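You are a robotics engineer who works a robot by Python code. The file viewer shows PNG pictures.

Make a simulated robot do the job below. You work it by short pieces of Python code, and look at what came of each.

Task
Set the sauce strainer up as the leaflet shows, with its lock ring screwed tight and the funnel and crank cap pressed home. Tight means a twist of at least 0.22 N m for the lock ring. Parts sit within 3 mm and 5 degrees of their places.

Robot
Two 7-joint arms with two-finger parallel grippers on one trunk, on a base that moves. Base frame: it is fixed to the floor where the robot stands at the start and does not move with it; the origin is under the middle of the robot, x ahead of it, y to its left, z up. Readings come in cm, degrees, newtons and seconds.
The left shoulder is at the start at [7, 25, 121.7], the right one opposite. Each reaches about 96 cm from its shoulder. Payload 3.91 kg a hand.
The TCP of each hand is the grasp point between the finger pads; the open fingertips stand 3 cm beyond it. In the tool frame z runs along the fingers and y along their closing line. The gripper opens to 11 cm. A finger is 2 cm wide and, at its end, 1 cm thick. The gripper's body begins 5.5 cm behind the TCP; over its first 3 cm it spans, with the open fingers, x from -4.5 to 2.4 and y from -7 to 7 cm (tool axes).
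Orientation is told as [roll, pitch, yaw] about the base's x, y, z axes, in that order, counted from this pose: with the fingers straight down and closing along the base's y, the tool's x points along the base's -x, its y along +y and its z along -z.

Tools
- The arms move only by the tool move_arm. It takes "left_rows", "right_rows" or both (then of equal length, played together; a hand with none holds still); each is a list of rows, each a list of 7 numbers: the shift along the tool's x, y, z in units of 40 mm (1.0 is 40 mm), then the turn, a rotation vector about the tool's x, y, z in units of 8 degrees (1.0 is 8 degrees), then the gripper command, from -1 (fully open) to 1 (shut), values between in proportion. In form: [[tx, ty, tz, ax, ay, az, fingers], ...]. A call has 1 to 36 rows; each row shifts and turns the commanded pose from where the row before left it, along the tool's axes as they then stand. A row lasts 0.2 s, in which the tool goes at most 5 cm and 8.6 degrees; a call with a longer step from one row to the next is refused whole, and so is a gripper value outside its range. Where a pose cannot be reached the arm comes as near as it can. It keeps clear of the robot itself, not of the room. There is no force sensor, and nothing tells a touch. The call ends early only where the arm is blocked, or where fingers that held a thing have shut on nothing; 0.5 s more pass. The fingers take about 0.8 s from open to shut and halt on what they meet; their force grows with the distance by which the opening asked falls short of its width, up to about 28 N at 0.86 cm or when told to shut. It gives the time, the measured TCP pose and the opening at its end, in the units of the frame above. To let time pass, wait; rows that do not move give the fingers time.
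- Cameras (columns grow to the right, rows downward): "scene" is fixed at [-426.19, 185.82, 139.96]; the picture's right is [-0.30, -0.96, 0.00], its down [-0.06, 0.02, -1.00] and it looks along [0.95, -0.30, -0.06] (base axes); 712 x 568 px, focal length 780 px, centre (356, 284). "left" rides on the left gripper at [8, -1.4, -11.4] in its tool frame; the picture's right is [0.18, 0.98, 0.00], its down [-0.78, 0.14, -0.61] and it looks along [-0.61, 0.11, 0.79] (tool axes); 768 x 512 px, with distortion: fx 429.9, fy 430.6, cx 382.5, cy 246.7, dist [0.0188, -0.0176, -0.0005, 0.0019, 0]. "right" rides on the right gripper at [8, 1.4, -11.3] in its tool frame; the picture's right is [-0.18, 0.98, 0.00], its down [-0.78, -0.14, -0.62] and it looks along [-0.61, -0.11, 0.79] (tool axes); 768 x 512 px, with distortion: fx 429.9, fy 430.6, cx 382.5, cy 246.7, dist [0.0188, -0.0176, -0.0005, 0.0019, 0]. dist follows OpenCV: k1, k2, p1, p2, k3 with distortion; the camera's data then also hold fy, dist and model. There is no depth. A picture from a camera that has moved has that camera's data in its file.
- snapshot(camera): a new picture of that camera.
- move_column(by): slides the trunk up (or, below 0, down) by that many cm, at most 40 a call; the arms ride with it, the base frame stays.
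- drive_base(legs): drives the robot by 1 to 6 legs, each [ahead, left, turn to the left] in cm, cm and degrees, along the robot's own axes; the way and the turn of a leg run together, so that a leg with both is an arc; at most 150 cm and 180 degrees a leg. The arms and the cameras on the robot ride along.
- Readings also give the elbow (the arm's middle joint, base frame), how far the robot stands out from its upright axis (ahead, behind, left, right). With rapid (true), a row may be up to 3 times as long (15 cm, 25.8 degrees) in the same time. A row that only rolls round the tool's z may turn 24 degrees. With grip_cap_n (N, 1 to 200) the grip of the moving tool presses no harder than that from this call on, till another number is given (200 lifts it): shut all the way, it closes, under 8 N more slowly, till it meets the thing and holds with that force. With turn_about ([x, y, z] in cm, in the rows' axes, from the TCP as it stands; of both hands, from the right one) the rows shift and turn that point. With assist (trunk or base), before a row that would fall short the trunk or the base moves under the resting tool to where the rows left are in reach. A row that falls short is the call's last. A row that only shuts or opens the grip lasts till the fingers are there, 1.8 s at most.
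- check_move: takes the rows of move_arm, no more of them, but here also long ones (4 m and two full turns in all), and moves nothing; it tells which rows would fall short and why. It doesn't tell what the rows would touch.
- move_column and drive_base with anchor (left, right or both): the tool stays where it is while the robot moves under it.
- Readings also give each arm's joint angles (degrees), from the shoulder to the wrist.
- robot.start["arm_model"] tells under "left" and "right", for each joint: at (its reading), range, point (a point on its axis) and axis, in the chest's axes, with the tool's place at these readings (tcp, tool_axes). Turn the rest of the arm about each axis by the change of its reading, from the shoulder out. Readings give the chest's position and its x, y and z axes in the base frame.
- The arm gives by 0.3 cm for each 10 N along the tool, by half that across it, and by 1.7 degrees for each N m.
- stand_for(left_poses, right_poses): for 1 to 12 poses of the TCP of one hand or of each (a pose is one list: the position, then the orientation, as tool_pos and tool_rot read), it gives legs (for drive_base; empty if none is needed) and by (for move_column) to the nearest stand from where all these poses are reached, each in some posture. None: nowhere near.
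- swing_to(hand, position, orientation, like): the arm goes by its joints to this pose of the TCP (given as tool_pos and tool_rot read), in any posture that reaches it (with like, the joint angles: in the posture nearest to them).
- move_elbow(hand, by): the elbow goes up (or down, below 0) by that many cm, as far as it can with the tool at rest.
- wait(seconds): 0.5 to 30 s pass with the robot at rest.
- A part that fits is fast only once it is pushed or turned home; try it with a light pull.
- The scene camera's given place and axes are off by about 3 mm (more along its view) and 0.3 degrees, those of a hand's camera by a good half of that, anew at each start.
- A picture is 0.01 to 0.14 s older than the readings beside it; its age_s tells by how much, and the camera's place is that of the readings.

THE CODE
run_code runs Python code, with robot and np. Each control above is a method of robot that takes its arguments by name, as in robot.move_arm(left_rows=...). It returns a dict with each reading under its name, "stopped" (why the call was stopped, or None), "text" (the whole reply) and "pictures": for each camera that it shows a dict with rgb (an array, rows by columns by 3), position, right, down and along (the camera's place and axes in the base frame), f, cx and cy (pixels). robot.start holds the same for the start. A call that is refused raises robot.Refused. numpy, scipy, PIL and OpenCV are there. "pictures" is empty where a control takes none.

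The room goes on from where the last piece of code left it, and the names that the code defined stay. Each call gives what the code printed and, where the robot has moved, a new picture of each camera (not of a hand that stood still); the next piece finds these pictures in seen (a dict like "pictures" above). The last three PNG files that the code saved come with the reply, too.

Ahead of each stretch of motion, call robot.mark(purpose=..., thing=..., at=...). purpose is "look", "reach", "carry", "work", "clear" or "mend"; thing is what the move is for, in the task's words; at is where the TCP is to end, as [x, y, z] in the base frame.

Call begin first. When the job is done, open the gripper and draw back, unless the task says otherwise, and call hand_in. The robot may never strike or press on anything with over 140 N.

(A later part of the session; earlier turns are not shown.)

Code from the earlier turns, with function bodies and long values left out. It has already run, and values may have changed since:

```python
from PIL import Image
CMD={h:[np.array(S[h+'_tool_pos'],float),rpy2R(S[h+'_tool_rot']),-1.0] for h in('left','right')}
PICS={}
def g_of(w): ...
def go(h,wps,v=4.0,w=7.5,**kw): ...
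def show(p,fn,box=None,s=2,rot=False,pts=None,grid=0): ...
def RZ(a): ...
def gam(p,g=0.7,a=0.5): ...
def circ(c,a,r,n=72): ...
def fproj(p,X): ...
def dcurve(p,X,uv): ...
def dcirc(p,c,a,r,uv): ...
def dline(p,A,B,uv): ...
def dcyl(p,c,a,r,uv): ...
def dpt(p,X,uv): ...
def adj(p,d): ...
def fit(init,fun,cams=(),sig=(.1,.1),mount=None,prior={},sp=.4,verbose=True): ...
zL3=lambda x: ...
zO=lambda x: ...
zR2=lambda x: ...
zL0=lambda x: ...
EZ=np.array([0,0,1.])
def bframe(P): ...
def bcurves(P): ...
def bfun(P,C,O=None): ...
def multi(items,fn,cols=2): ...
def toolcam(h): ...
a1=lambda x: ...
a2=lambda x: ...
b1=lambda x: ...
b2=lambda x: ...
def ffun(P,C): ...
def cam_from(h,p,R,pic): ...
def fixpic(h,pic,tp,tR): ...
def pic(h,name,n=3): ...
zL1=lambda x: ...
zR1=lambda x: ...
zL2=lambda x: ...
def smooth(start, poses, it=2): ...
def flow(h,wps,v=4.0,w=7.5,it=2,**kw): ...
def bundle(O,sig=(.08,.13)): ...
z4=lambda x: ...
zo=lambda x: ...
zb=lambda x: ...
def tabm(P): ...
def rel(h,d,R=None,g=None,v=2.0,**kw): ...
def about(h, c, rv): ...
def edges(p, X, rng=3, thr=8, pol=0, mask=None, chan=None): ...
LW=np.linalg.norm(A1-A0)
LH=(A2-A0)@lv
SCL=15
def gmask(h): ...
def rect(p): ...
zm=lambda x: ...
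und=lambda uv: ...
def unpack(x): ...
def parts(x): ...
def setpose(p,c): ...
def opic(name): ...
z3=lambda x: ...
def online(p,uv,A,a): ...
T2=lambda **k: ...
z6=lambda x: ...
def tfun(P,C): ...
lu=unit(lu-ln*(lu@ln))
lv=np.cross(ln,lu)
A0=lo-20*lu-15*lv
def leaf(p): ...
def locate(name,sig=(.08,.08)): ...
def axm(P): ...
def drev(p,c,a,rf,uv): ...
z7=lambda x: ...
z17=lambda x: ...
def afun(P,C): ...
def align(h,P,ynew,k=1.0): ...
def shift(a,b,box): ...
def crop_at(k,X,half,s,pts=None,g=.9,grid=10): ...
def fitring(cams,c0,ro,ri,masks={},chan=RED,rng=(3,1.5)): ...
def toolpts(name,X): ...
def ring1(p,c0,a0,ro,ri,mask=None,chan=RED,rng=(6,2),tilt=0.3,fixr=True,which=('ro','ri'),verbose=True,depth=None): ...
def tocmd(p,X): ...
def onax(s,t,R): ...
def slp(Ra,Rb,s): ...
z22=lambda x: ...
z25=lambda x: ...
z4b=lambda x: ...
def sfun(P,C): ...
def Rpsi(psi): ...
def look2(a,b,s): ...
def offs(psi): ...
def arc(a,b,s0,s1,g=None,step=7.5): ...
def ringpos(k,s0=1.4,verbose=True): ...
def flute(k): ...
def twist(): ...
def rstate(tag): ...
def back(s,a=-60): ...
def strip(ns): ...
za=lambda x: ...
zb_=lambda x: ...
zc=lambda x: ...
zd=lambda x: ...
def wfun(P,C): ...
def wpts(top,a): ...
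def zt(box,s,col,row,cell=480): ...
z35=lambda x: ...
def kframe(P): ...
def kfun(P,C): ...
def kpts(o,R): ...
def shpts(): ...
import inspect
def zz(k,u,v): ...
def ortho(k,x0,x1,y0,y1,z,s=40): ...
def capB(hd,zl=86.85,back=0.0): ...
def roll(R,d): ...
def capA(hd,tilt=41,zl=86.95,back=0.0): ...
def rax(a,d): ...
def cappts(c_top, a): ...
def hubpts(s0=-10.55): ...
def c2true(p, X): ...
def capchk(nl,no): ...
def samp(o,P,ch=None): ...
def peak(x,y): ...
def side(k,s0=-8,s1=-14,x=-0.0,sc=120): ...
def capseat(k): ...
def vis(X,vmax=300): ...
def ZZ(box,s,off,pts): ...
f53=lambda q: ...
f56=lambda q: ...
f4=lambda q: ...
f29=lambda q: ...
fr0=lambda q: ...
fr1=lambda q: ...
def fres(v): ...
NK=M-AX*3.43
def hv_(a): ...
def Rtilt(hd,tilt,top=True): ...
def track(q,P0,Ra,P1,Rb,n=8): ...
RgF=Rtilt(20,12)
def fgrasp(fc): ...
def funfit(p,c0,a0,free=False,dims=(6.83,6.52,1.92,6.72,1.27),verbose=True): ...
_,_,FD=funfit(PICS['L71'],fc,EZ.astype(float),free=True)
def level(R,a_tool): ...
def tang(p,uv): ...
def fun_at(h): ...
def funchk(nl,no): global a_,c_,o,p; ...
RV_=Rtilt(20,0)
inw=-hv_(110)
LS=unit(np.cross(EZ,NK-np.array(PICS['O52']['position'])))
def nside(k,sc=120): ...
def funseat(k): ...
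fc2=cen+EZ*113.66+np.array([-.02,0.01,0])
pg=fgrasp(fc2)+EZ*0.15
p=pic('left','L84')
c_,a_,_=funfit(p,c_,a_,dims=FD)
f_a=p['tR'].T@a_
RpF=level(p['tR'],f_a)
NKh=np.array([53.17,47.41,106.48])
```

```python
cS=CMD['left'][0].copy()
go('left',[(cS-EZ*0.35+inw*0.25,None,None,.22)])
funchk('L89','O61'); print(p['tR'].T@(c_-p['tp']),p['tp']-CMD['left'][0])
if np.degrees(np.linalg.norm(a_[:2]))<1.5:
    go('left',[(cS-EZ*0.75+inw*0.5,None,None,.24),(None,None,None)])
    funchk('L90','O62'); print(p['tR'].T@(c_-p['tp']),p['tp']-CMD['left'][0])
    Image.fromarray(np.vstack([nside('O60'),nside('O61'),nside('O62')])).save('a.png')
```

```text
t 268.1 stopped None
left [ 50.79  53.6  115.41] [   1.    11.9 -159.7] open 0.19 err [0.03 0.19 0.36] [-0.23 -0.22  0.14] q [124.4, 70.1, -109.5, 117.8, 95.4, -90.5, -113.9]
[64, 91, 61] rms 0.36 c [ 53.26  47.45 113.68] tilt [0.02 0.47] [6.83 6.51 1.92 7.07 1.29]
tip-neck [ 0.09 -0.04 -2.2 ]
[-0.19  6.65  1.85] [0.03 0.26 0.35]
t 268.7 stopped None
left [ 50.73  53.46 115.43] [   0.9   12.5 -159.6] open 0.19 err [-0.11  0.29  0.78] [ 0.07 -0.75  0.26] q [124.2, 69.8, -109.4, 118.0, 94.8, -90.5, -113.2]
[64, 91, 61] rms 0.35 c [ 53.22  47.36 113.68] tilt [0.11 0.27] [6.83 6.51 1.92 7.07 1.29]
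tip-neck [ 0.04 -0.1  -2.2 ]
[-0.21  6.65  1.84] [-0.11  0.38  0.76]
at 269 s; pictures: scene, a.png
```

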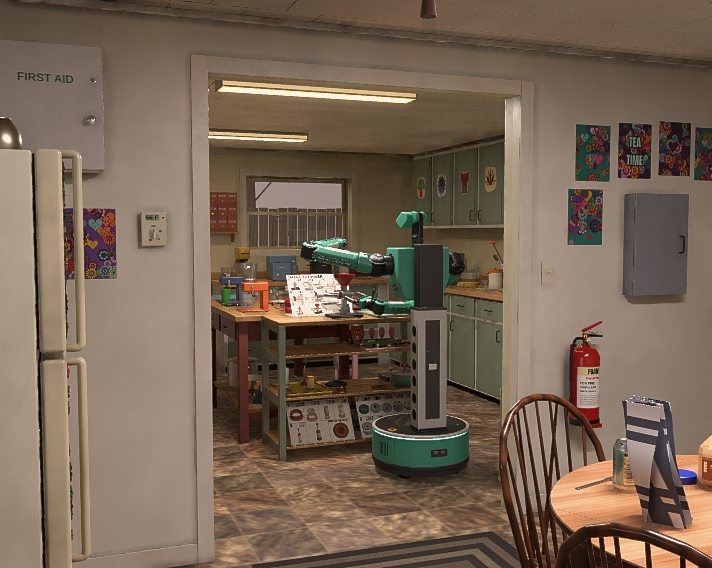

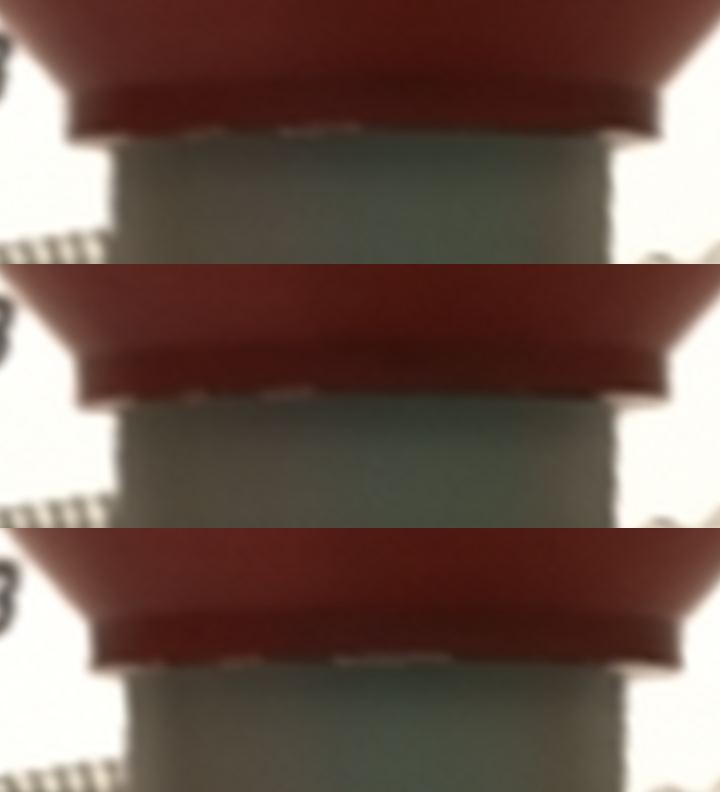

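```python
go('left',[(cS+inw*0.05,None,None,.45),(cS+inw*0.05+EZ*0.3,None,None,.15)])
funchk('L91','O63'); print(p['tR'].T@(c_-p['tp']),p['tp']-CMD['left'][0])
Image.fromarray(np.vstack([nside('O60'),nside('O62'),nside('O63')])).save('a.png')
```

```text
t 269.8 stopped None
left [ 50.75  53.63 115.49] [   1.1   11.7 -160. ] open 0.19 err [ 0.06  0.04 -0.21] [-0.39 -0.07 -0.18] q [125.9, 70.1, -110.9, 117.8, 96.0, -90.4, -114.2]
[65, 92, 61] rms 0.37 c [ 53.3   47.43 113.78] tilt [0.84 0.37] [6.83 6.51 1.92 7.07 1.29]
tip-neck [-0.01 -0.04 -2.1 ]
[-0.19  6.66  1.88] [ 0.14  0.06 -0.17]
at 270 s; pictures: scene, a.png
```

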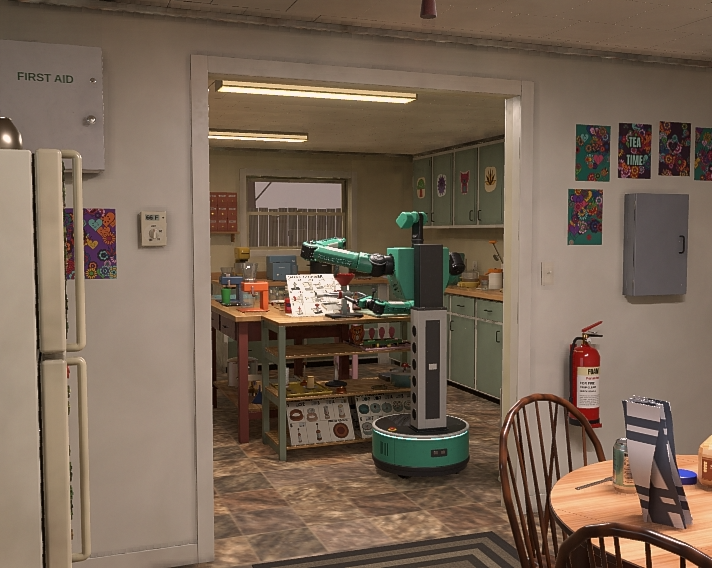

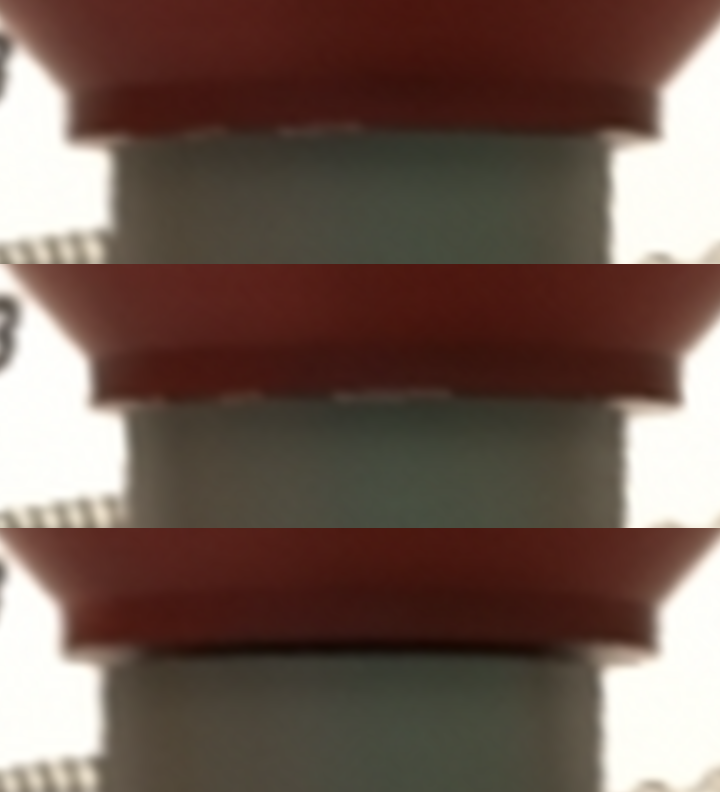

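```python
go('left',[(cS+inw*0.05+EZ*0.55,None,None,.13)])
funchk('L92','O64'); print(p['tR'].T@(c_-p['tp']),p['tp']-CMD['left'][0])
Image.fromarray(np.vstack([nside('O60'),nside('O63'),nside('O64')])).save('a.png')
```

```text
t 270.6 stopped None
left [ 50.84  53.59 115.83] [   1.2   11.9 -159.8] open 0.19 err [ 0.15 -0.   -0.12] [-0.42 -0.29  0.  ] q [126.0, 70.0, -110.6, 117.6, 96.2, -90.6, -114.2]
[65, 92, 61] rms 0.37 c [ 53.29  47.33 114.08] tilt [0.8  0.28] [6.83 6.51 1.92 7.07 1.29]
tip-neck [-0.02 -0.13 -1.8 ]
[-0.2   6.66  1.9 ] [ 0.12 -0.04 -0.11]
at 271 s; pictures: scene, left, a.png
```

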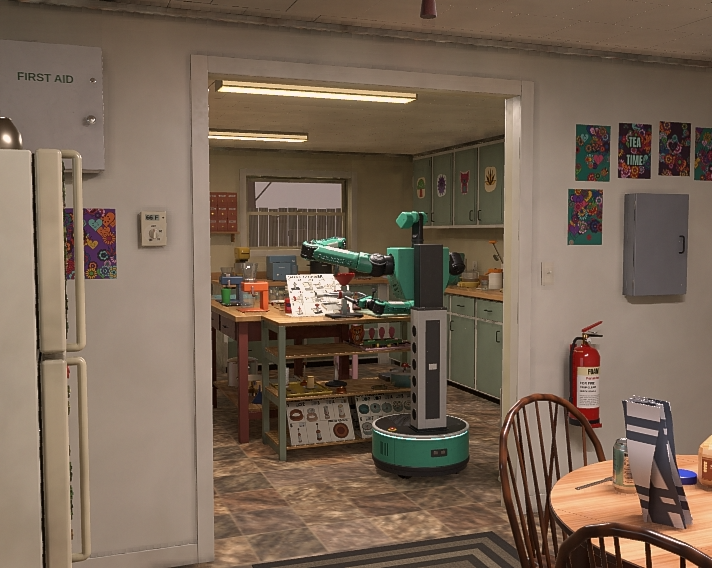

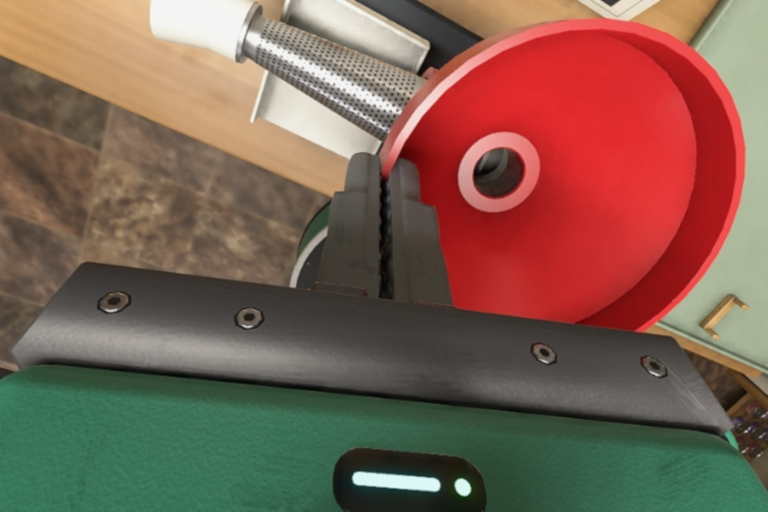

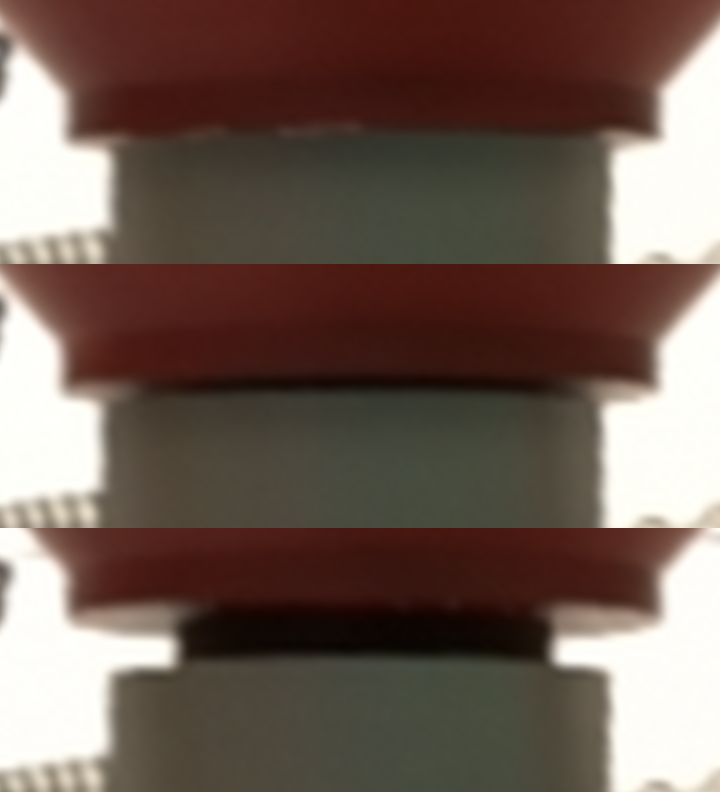

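```python
def epos(o,P,x,ch,sg):
    y=samp(o,P,ch).mean(1); g=np.clip(np.gradient(y)*sg,0,None); i=np.argmax(g); m=abs(x-x[i])<.09; w=g[m]**2
    return (x[m]*w).sum()/w.sum()
def funseat2(k):
    o=PICS[k]; Gc=(0,1,0); r={}
    def lat(s0,zs,sg):
        s=np.arange(s0-.35,s0+.35,.005); return epos(o,NK+s[:,None,None]*LS+np.array(zs)[None,:,None]*EZ,s,Gc,sg)
    nl=lat(2.1,np.linspace(-.7,-.25,12),1); nr=lat(-2.1,np.linspace(-.7,-.25,12),-1); nc=(nl+nr)/2
    z=np.arange(-4.5,-3.4,.005); ref=epos(o,NK+(nc+np.linspace(.3,.9,12))[None,:,None]*LS+z[:,None,None]*EZ,z,Gc,-1)
    cn=[]
    for sg,ss in ((1,np.linspace(2.62,2.8,8)),(-1,np.linspace(2.62,2.8,8)),(-1,np.linspace(2.8,3.6,24))):
        z=np.arange(0.2,1.5,.005)
        P=NK+(nc+sg*ss)[None,:,None]*LS+(z[:,None]+(ss-2.7)[None,:]*1.08)[:,:,None]*EZ
        cn.append(epos(o,P,z,Gc,-1))
    h=(cn[0]+cn[1])/2-0.66
    fl=lat(nc+2.47,np.linspace(.12,.28,6)+h,1); fr=lat(nc-2.47,np.linspace(.12,.28,6)+h,-1)
    return '%s neck %.3f ref %.3f | lat %.3f  height %.3f  L-R %.3f  R2 %.3f'%(k,nc,ref,(fl+fr)/2-nc,(cn[0]+cn[1])/2-ref,cn[0]-cn[1],cn[2]-ref)
for k in ('O50','O51','O52','Of0','Of1','O53','O54','O55','O59','O60','O61','O62','O63'): print(funseat2(k))
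def nside2(k,sc=100):
    s=np.linspace(4,-4,8*sc); z=np.linspace(2,-5,7*sc)
    P=NK+s[None,:,None]*LS+z[:,None,None]*EZ
    return np.clip(np.stack([samp(PICS[k],P,c) for c in np.eye(3)],2),0,255).astype(np.uint8)
Image.fromarray(np.hstack([nside2('O52'),nside2('O53')])).save('a.png')
ks=['O40','O41','O42','O43','O44','O45','Oc1','Oc2','Oc3','Oc4','Oc5','O46']
Image.fromarray(np.vstack([np.hstack([side(k,-8.3,-12.9) for k in ks[i:i+3]]) for i in range(0,12,3)])).save('b.png')
```

```text
O50 neck 0.010 ref -4.169 | lat 0.068  height 4.982  L-R -0.129  R2 5.072
O51 neck 0.016 ref -4.180 | lat 0.028  height 4.855  L-R -0.079  R2 4.929
O52 neck -0.005 ref -4.156 | lat 0.034  height 4.843  L-R -0.092  R2 4.922
Of0 neck 0.013 ref -4.195 | lat 0.023  height 4.835  L-R -0.055  R2 4.894
Of1 neck -0.046 ref -4.205 | lat 0.028  height 4.816  L-R -0.077  R2 4.880
O53 neck -0.008 ref -4.186 | lat 0.008  height 4.855  L-R -0.027  R2 4.902
O54 neck 0.023 ref -4.179 | lat 0.002  height 4.859  L-R -0.034  R2 4.912
O55 neck 0.021 ref -4.161 | lat 0.064  height 4.919  L-R -0.090  R2 4.978
O59 neck 0.008 ref -4.168 | lat 0.034  height 5.061  L-R -0.075  R2 5.124
O60 neck -0.011 ref -4.188 | lat -0.020  height 4.865  L-R 0.003  R2 4.898
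O61 neck -0.054 ref -4.183 | lat -0.051  height 4.871  L-R 0.061  R2 4.873
O62 neck -0.134 ref -4.189 | lat -0.084  height 4.846  L-R 0.183  R2 4.787
O63 neck 0.062 ref -4.182 | lat -0.064  height 4.952  L-R 0.126  R2 4.920
at 271 s; pictures: a.png, b.png
```

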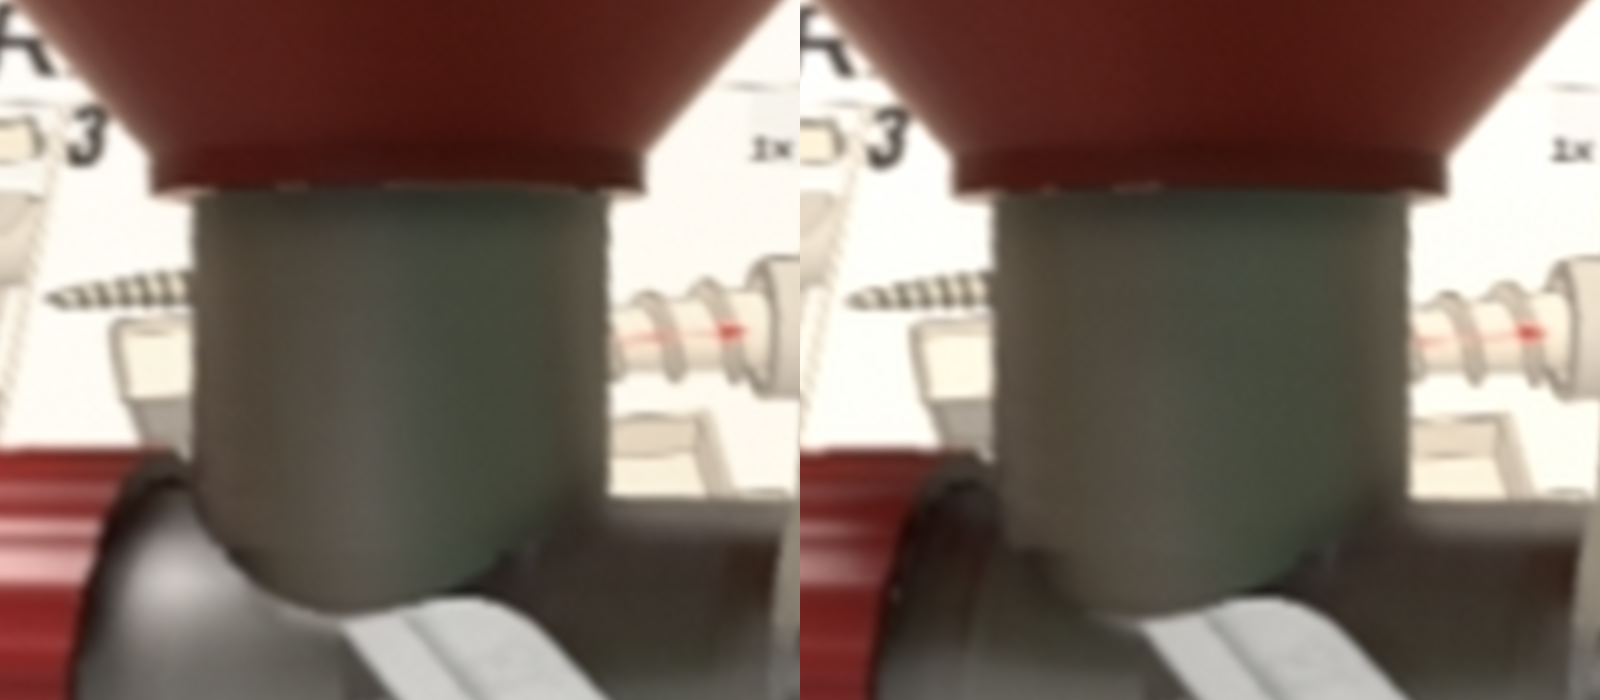

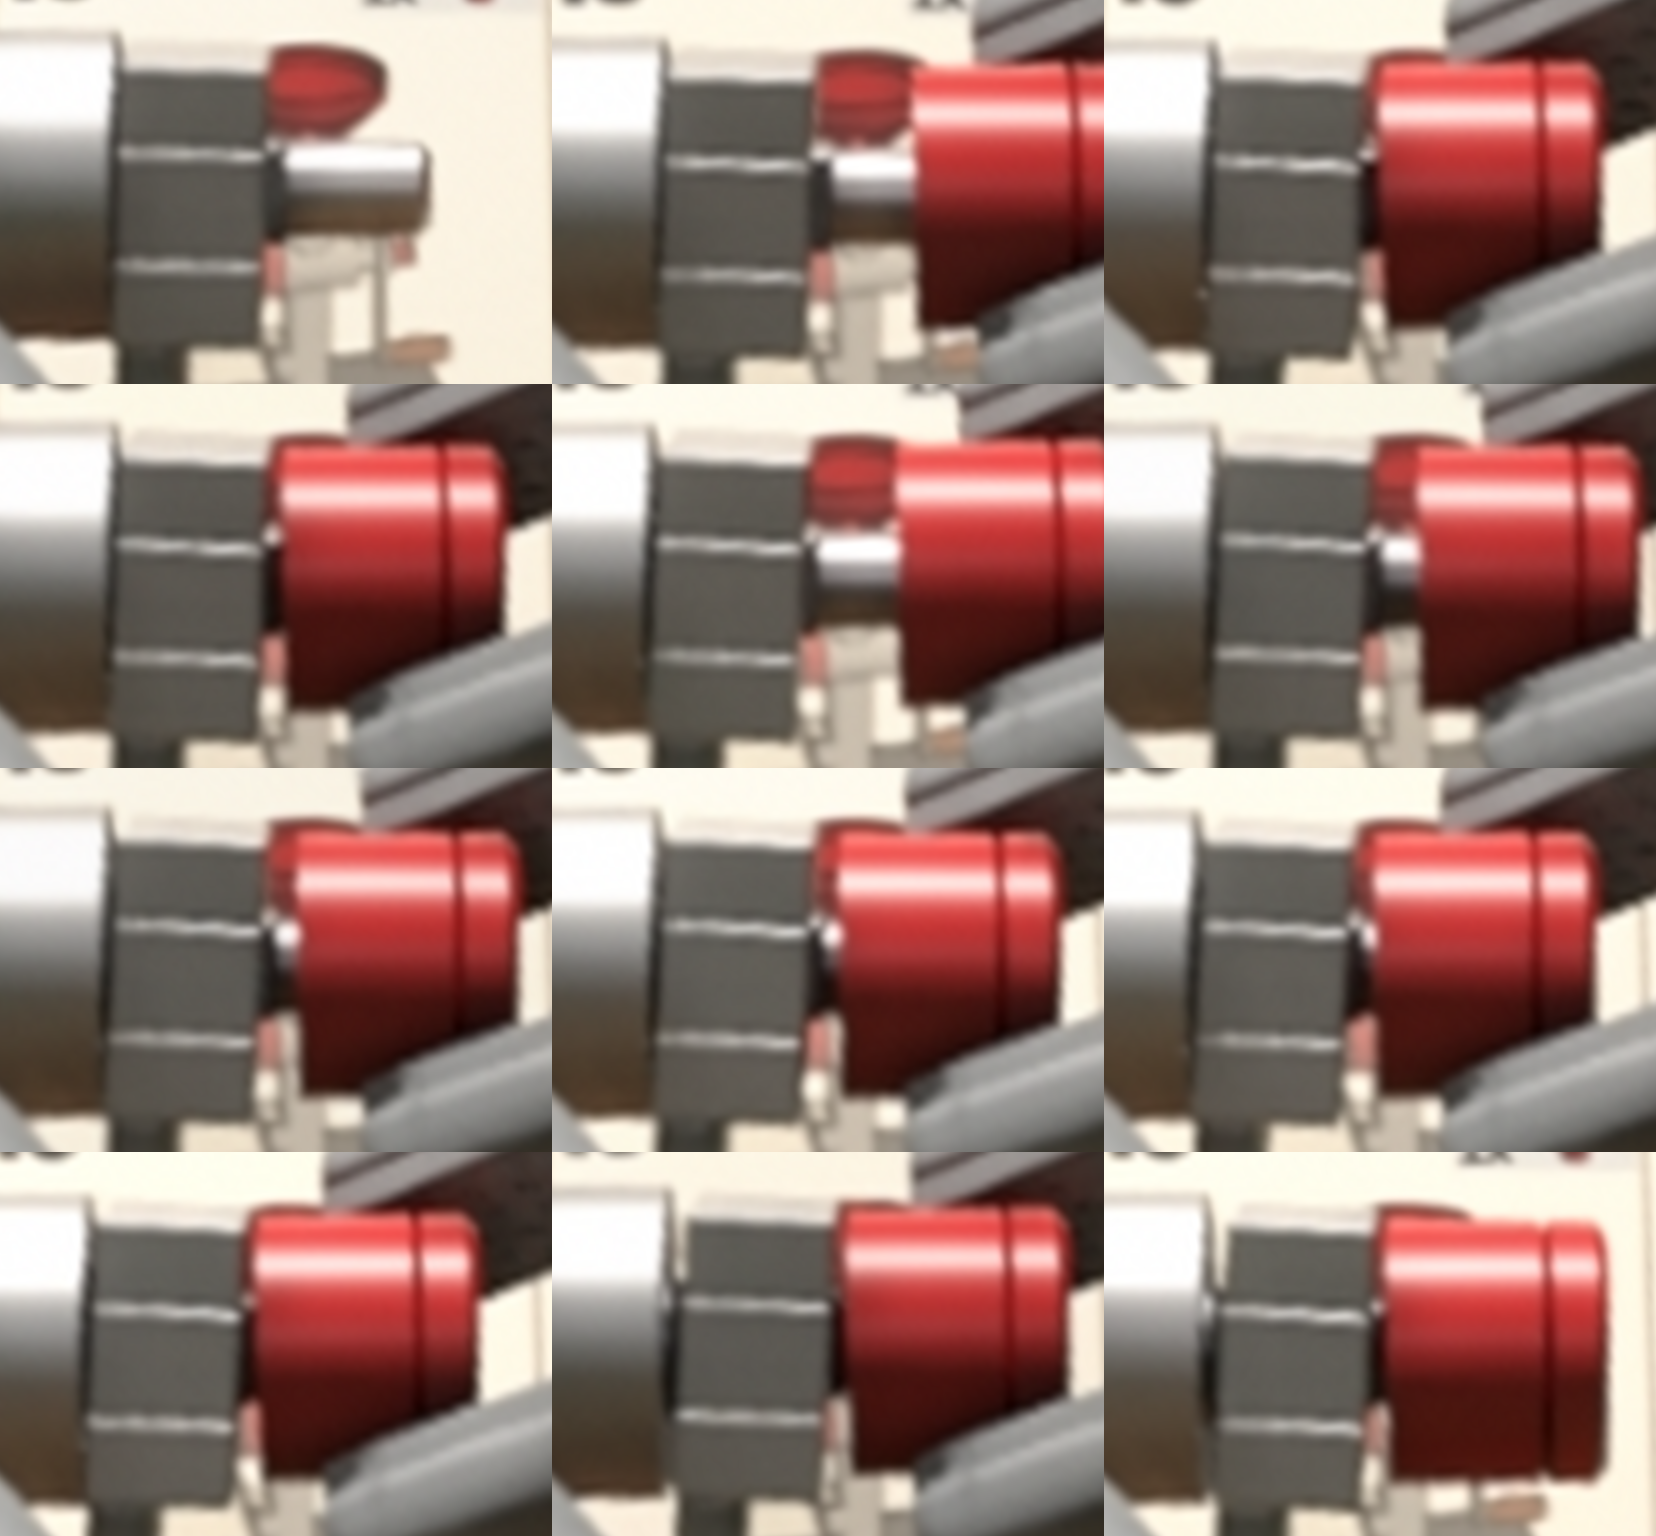

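```python
f_c=p['tR'].T@(c_-p['tp']); f_a=p['tR'].T@a_
CMD['left'][0]=p['tp'].copy();CMD['left'][1]=p['tR'].copy(); RpF=level(p['tR'],f_a)
go('left',[(fun_at(0.3),RpF,None,.8),(fun_at(3.0),RpF,None,1.4),(None,None,None),(fun_at(0.45),RpF,None,1.0)])
funchk('L93','O65')
```

```text
t 272.8 stopped None
left [ 50.67  53.82 118.17] [   1.1   12.4 -159.8] open 0.19 err [-0.    0.19  0.08] [-0.    0.27 -0.01] q [128.2, 69.5, -109.7, 116.7, 97.7, -92.8, -114.7]
[65, 92, 61] rms 0.4 c [ 53.17  47.63 116.41] tilt [ 0.26 -0.03] [6.83 6.51 1.92 7.07 1.29]
tip-neck [-0.04  0.23  0.53]
at 273 s; pictures: scene, left, a.png
```

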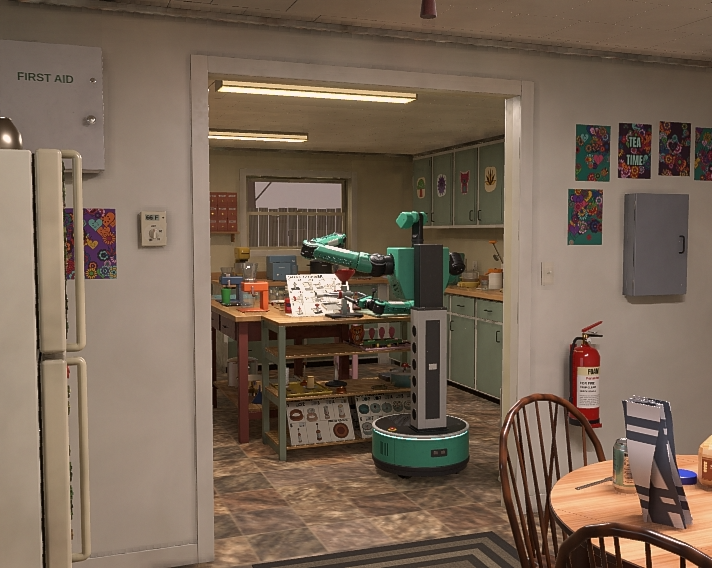

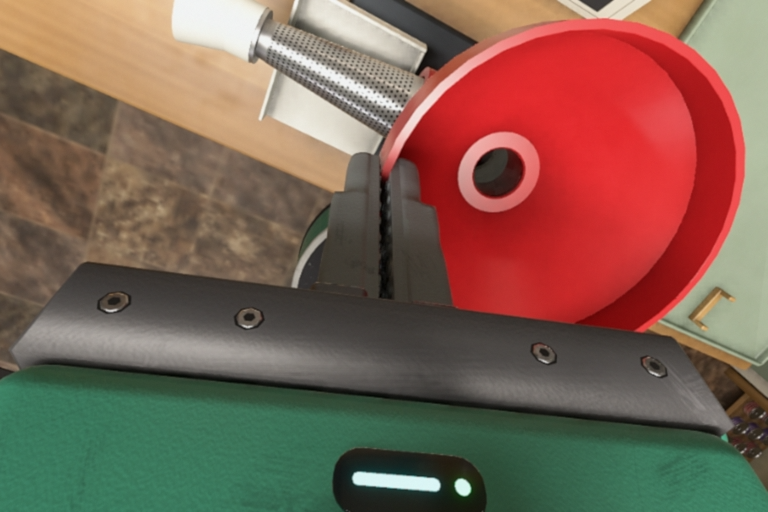

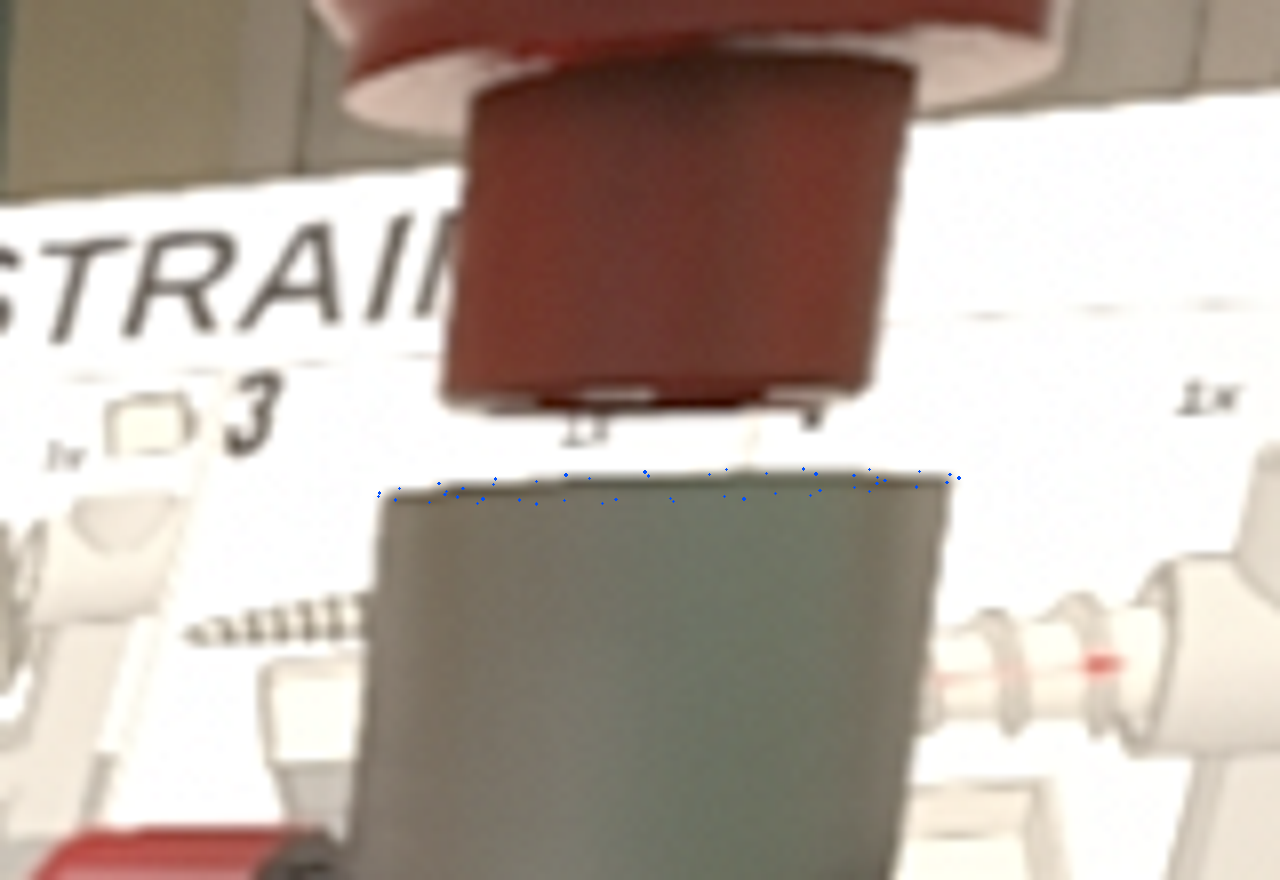

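```python
c0=CMD['left'][0]+inw*0.12
go('left',[(c0-EZ*0.15,None,None),(c0-EZ*1.0,None,None,.43)])
funchk('L94','O66')
if np.degrees(np.linalg.norm(a_[:2]))<1.3 and (c_-a_*9.4-NKh)[2]<-0.3:
    h=(c_-a_*9.4-NKh)[2]
    go('left',[(CMD['left'][0]-EZ*(1.9+h),None,None,.5)])
    funchk('L95','O67'); print(p['tR'].T@(c_-p['tp']),funseat2('O67'))
    h=(c_-a_*9.4-NKh)[2]
    go('left',[(CMD['left'][0]-EZ*(2.17+h),None,None,.2)])
    funchk('L96','O68'); print(p['tR'].T@(c_-p['tp']),funseat2('O68'))
    Image.fromarray(np.vstack([nside('O67'),nside('O68')])).save('a.png')
```

```text
t 273.9 stopped None
left [ 50.68  53.55 117.07] [   1.    12.3 -159.9] open 0.19 err [-0.03  0.03 -0.02] [ 0.05  0.4  -0.09] q [127.1, 69.9, -109.9, 117.5, 96.7, -91.8, -114.3]
[65, 92, 61] rms 0.4 c [ 53.16  47.42 115.31] tilt [0.39 0.02] [6.83 6.51 1.92 7.07 1.29]
tip-neck [-0.07  0.01 -0.57]
t 274.7 stopped None
left [ 50.61  53.57 115.89] [   1.    12.3 -159.9] open 0.19 err [-0.1   0.05  0.13] [ 0.05  0.4  -0.09] q [125.8, 70.2, -110.3, 118.2, 95.5, -90.6, -113.9]
[65, 92, 61] rms 0.35 c [ 53.14  47.39 114.12] tilt [ 0.31 -0.09] [6.83 6.51 1.92 7.07 1.29]
tip-neck [-0.08 -0.01 -1.76]
[-0.2   6.66  1.9 ] O67 neck 0.018 ref -4.166 | lat -0.004  height 5.253  L-R 0.081  R2 5.249
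t 275.7 stopped None
left [ 50.6   53.53 115.4 ] [   1.2   12.6 -159.9] open 0.19 err [-0.11  0.01  0.05] [-0.03  0.05 -0.14] q [125.4, 70.5, -110.3, 118.6, 95.1, -90.2, -113.7]
[65, 92, 61] rms 0.34 c [ 53.13  47.32 113.67] tilt [0.11 0.11] [6.83 6.51 1.92 7.07 1.29]
tip-neck [-0.06 -0.11 -2.21]
[-0.19  6.66  1.89] O68 neck 0.022 ref -4.178 | lat -0.052  height 4.860  L-R 0.130  R2 4.808
at 276 s; pictures: scene, left, a.png
```

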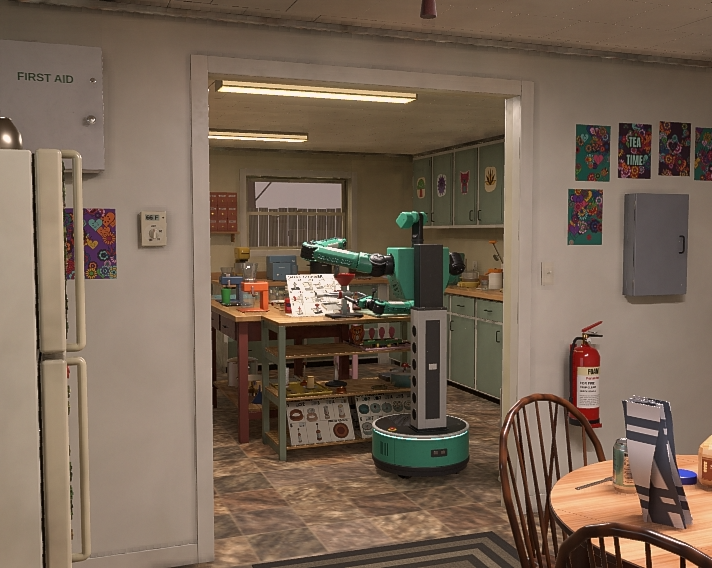

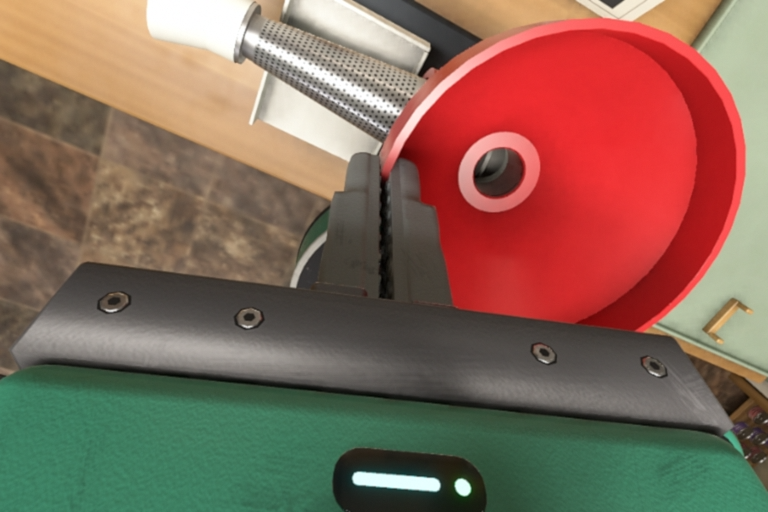

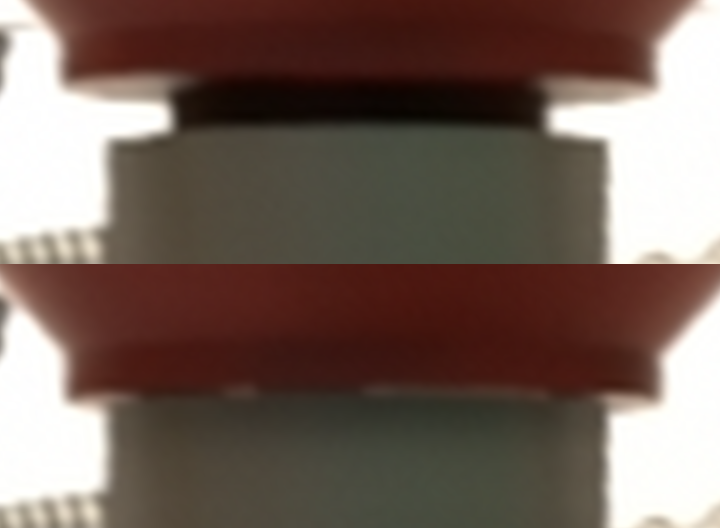

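```python
c0=CMD['left'][0].copy(); cen=np.array([53.24,47.40,0])
robot.mark(purpose='clear',thing='funnel',at=list(map(float,c0+EZ*3)))
go('left',[(None,None,g_of(1.7))])
robot.mark(purpose='reach',thing='funnel',at=list(map(float,cen+EZ*110.1)))
go('left',[(c0+EZ*2.2,None,None,2.2),(c0+EZ*3.0+inw*1.0,slp(RpF,RV_,.2),None,2.2),(c0+EZ*2.8+inw*3.3,slp(RpF,RV_,.5),None,2.5),(cen+EZ*116-inw*1.2,RV_,None,2.5),(cen+EZ*113,RV_,None,2.0),(cen+EZ*110.4,RV_,None,1.0)])
p=pic('left','L97'); opic('O69'); print(p['tp']-cen,funseat2('O69'))
robot.mark(purpose='work',thing='funnel',at=list(map(float,cen+EZ*109.9)))
go('left',[(cen+EZ*108.15,None,None,.35),(None,None,None),(None,None,None)])
p=pic('left','L98'); opic('O70'); print(p['tp']-cen,funseat2('O70'))
go('left',[(cen+EZ*110.4,None,None,.5)])
p=pic('left','L99'); opic('O71'); print(p['tp']-cen,funseat2('O71'))
Image.fromarray(np.vstack([nside('O69'),nside('O70'),nside('O71')])).save('a.png')
```

```text
t 276.3 stopped None
left [ 50.61  53.51 115.37] [   1.    12.5 -159.9] open 1.72 err [-0.1  -0.01  0.02] [ 0.12  0.21 -0.09] q [125.3, 70.4, -110.3, 118.6, 95.0, -90.2, -113.6]
t 278.7 stopped None
left [ 53.2   47.31 110.45] [  -0.3   -0.2 -160. ] open 1.72 err [-0.04 -0.09  0.05] [ 0.21  0.29 -0.  ] q [118.0, 58.5, -112.5, 110.9, 103.9, -87.0, -110.8]
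[ -0.05  -0.06 110.42] O69 neck 0.013 ref -4.161 | lat -0.032  height 4.839  L-R 0.055  R2 4.841
t 280.6 stopped None
left [ 53.09  47.38 109.83] [   0.     0.3 -160. ] open 1.69 err [-0.15 -0.02  1.68] [ 0.1  -0.28  0.  ] q [116.8, 58.7, -112.2, 110.7, 102.9, -86.3, -111.0]
[ -0.1    0.02 109.85] O70 neck 0.002 ref -4.193 | lat -0.046  height 4.811  L-R 0.104  R2 4.796
t 282.2 stopped None
left [ 53.2   47.38 110.36] [  -0.2   -0.2 -160. ] open 1.71 err [-0.04 -0.02 -0.04] [ 0.12  0.26 -0.  ] q [118.3, 58.6, -112.9, 111.0, 103.9, -86.8, -110.9]
[ -0.01   0.06 110.38] O71 neck 0.019 ref -4.218 | lat -0.048  height 4.836  L-R 0.091  R2 4.814
at 282 s; pictures: scene, left, a.png
```

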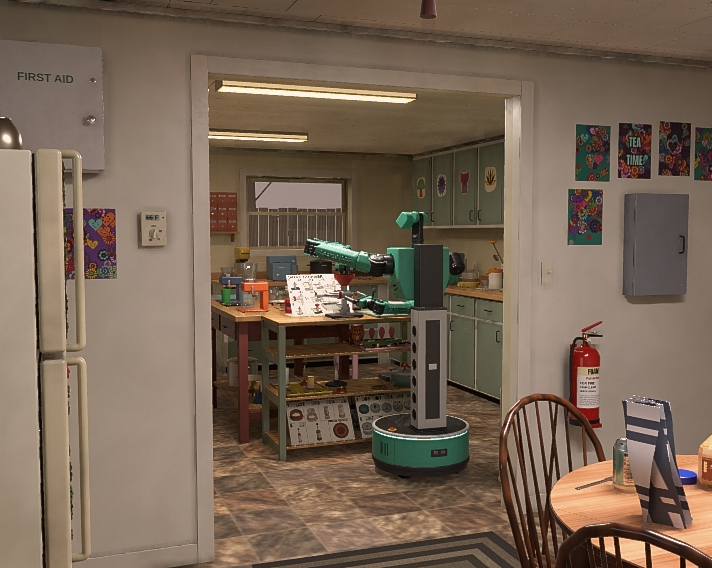

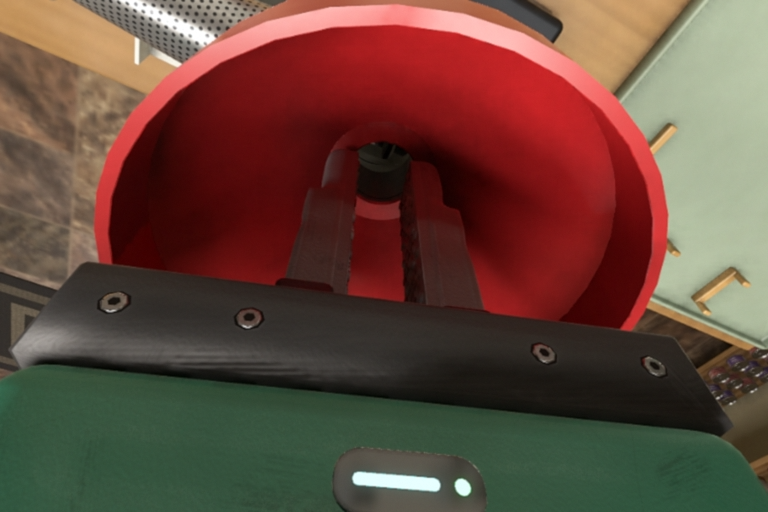

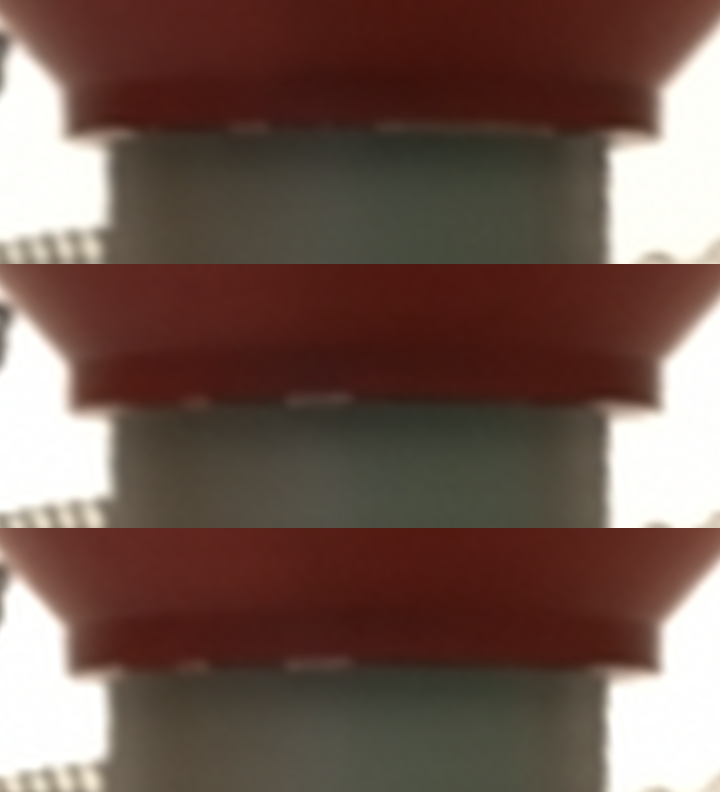

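```python
pg=np.array([50.72,53.50,115.38])
robot.mark(purpose='reach',thing='funnel',at=list(map(float,pg)))
go('left',[(cen+EZ*116-inw*1.2,None,None,2.0),(pg+EZ*2.9+inw*3.3,slp(RV_,RgF,.5),None,2.6),(pg+EZ*3.1+inw*.9,slp(RV_,RgF,.9),None,2.5),(pg+EZ*2.3,RgF,None,2.2),(pg-EZ*0.15,RgF,None,1.25)])
p=pic('left','L100'); opic('O72')
c_,a_,_=funfit(p,fc2,EZ.astype(float),dims=FD)
print('rim centre in tool',p['tR'].T@(c_-p['tp']),'axis',np.degrees(p['tR'].T@a_),funseat2('O72'))
```

```text
t 284.4 stopped None
left [ 50.63  53.56 115.31] [  -0.1   11.8 -159.9] open 1.71 err [-0.09  0.06  0.08] [0.02 0.22 0.12] q [124.5, 69.7, -109.8, 118.2, 95.0, -91.2, -113.4]
[63, 90, 61] rms 0.35 c [ 53.16  47.42 113.7 ] tilt [0.24 0.16] [6.83 6.51 1.92 7.07 1.29]
rim centre in tool [-0.13  6.61  1.59] axis [ 12.1   -0.16 -56.  ] O72 neck -0.009 ref -4.188 | lat -0.048  height 4.858  L-R 0.096  R2 4.829
at 284 s; pictures: scene, left
```

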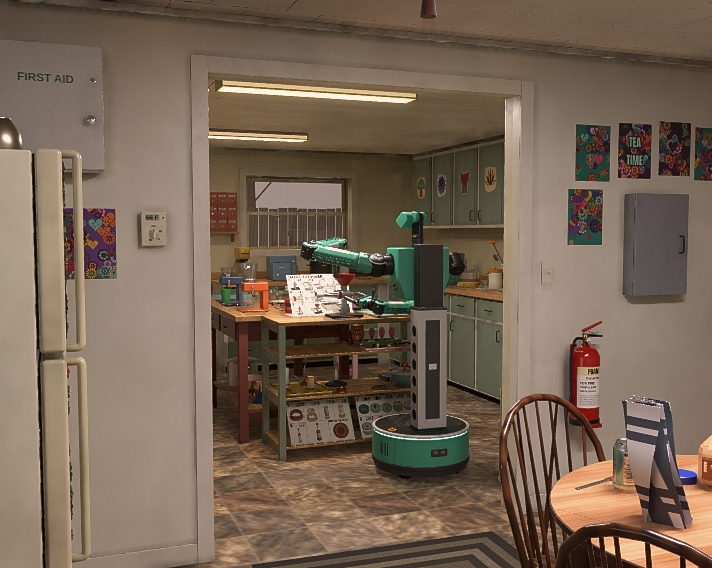

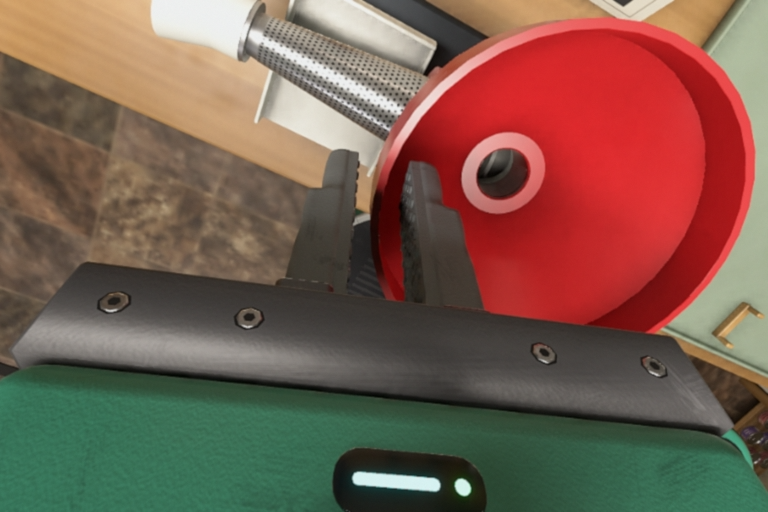

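```python
robot.mark(purpose='work',thing='funnel',at=list(map(float,pg+EZ*0.25)))
def pl(n):
    global p,c_,a_
    p=pic('left','Lp%d'%n); opic('Op%d'%n); c_,a_,_=funfit(p,fc2,EZ.astype(float),dims=FD,verbose=False)
    s=funseat2('Op%d'%n); d=p['tR'].T@(c_-p['tp'])
    print('in tool',d.round(3),np.degrees(p['tR'].T@a_)[:2],'tcp',p['tp'],'err',p['tp']-CMD['left'][0],'\n   ',s)
    return d,float(s.split('height')[1].split()[0])
go('left',[(CMD['left'][0]+EZ*0.15-inw*0.07,None,None)],quiet=True)
d,h0=pl(0)
if abs(d[1]-6.66)<0.05:
    go('left',[(None,None,1.0)],grip_cap_n=5,quiet=True); pl(1)
    for n in (2,3,4):
        go('left',[(CMD['left'][0]+EZ*0.09,None,None)],quiet=True)
        d,h=pl(n)
        if h>h0+0.04: break
```

```text
in tool [-0.17  6.69  1.74] [12.08 -0.23] tcp [ 50.67  53.63 115.51] err [-0.02  0.06  0.13] 
    Op0 neck -0.001 ref -4.184 | lat -0.046  height 4.853  L-R 0.106  R2 4.836
in tool [-0.11  6.66  1.81] [12.08  0.04] tcp [ 50.71  53.6  115.41] err [0.01 0.03 0.03] 
    Op1 neck 0.007 ref -4.180 | lat -0.020  height 4.862  L-R 0.043  R2 4.873
in tool [-0.1   6.66  1.82] [12.01  0.11] tcp [ 50.66  53.66 115.6 ] err [-0.04  0.1   0.13] 
    Op2 neck 0.019 ref -4.172 | lat 0.061  height 4.877  L-R -0.107  R2 4.949
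in tool [-0.1   6.66  1.82] [12.03  0.08] tcp [ 50.66  53.67 115.61] err [-0.04  0.1   0.05] 
    Op3 neck 0.028 ref -4.168 | lat 0.060  height 4.916  L-R -0.116  R2 4.995
at 287 s; pictures: scene, left
```

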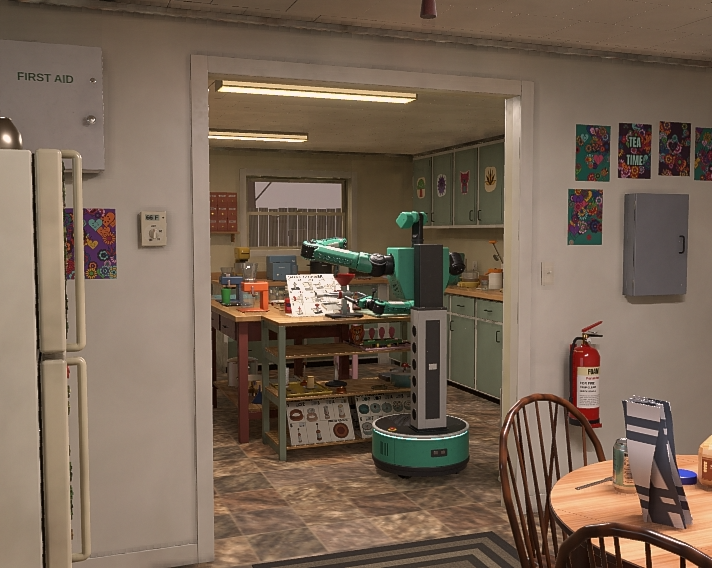

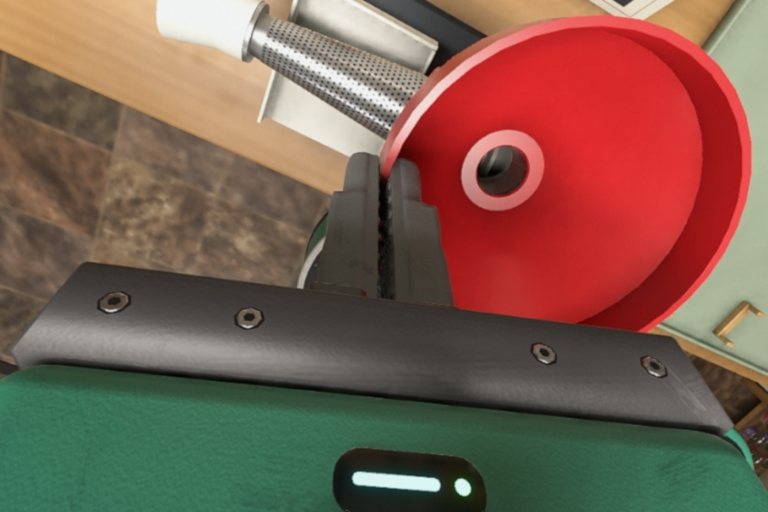

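```python
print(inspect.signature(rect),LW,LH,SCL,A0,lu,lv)
show(gam(PICS['L1']),'a.png',s=2,rot=True)
show(gam(PICS['L2']),'b.png',s=2,rot=True)
multi([(gam(PICS['L65']),(315,0,435,110),7,None,0),(gam(PICS['O39']),(615,108,735,218),7,None,0),(gam(PICS['L3']),(250,190,370,300),7,None,0),(gam(PICS['L100']),(445,120,565,230),7,None,0)],'c.png',2)
```

```text
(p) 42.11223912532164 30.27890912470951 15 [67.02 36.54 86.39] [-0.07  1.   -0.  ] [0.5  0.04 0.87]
at 287 s; pictures: a.png, b.png, c.png
```

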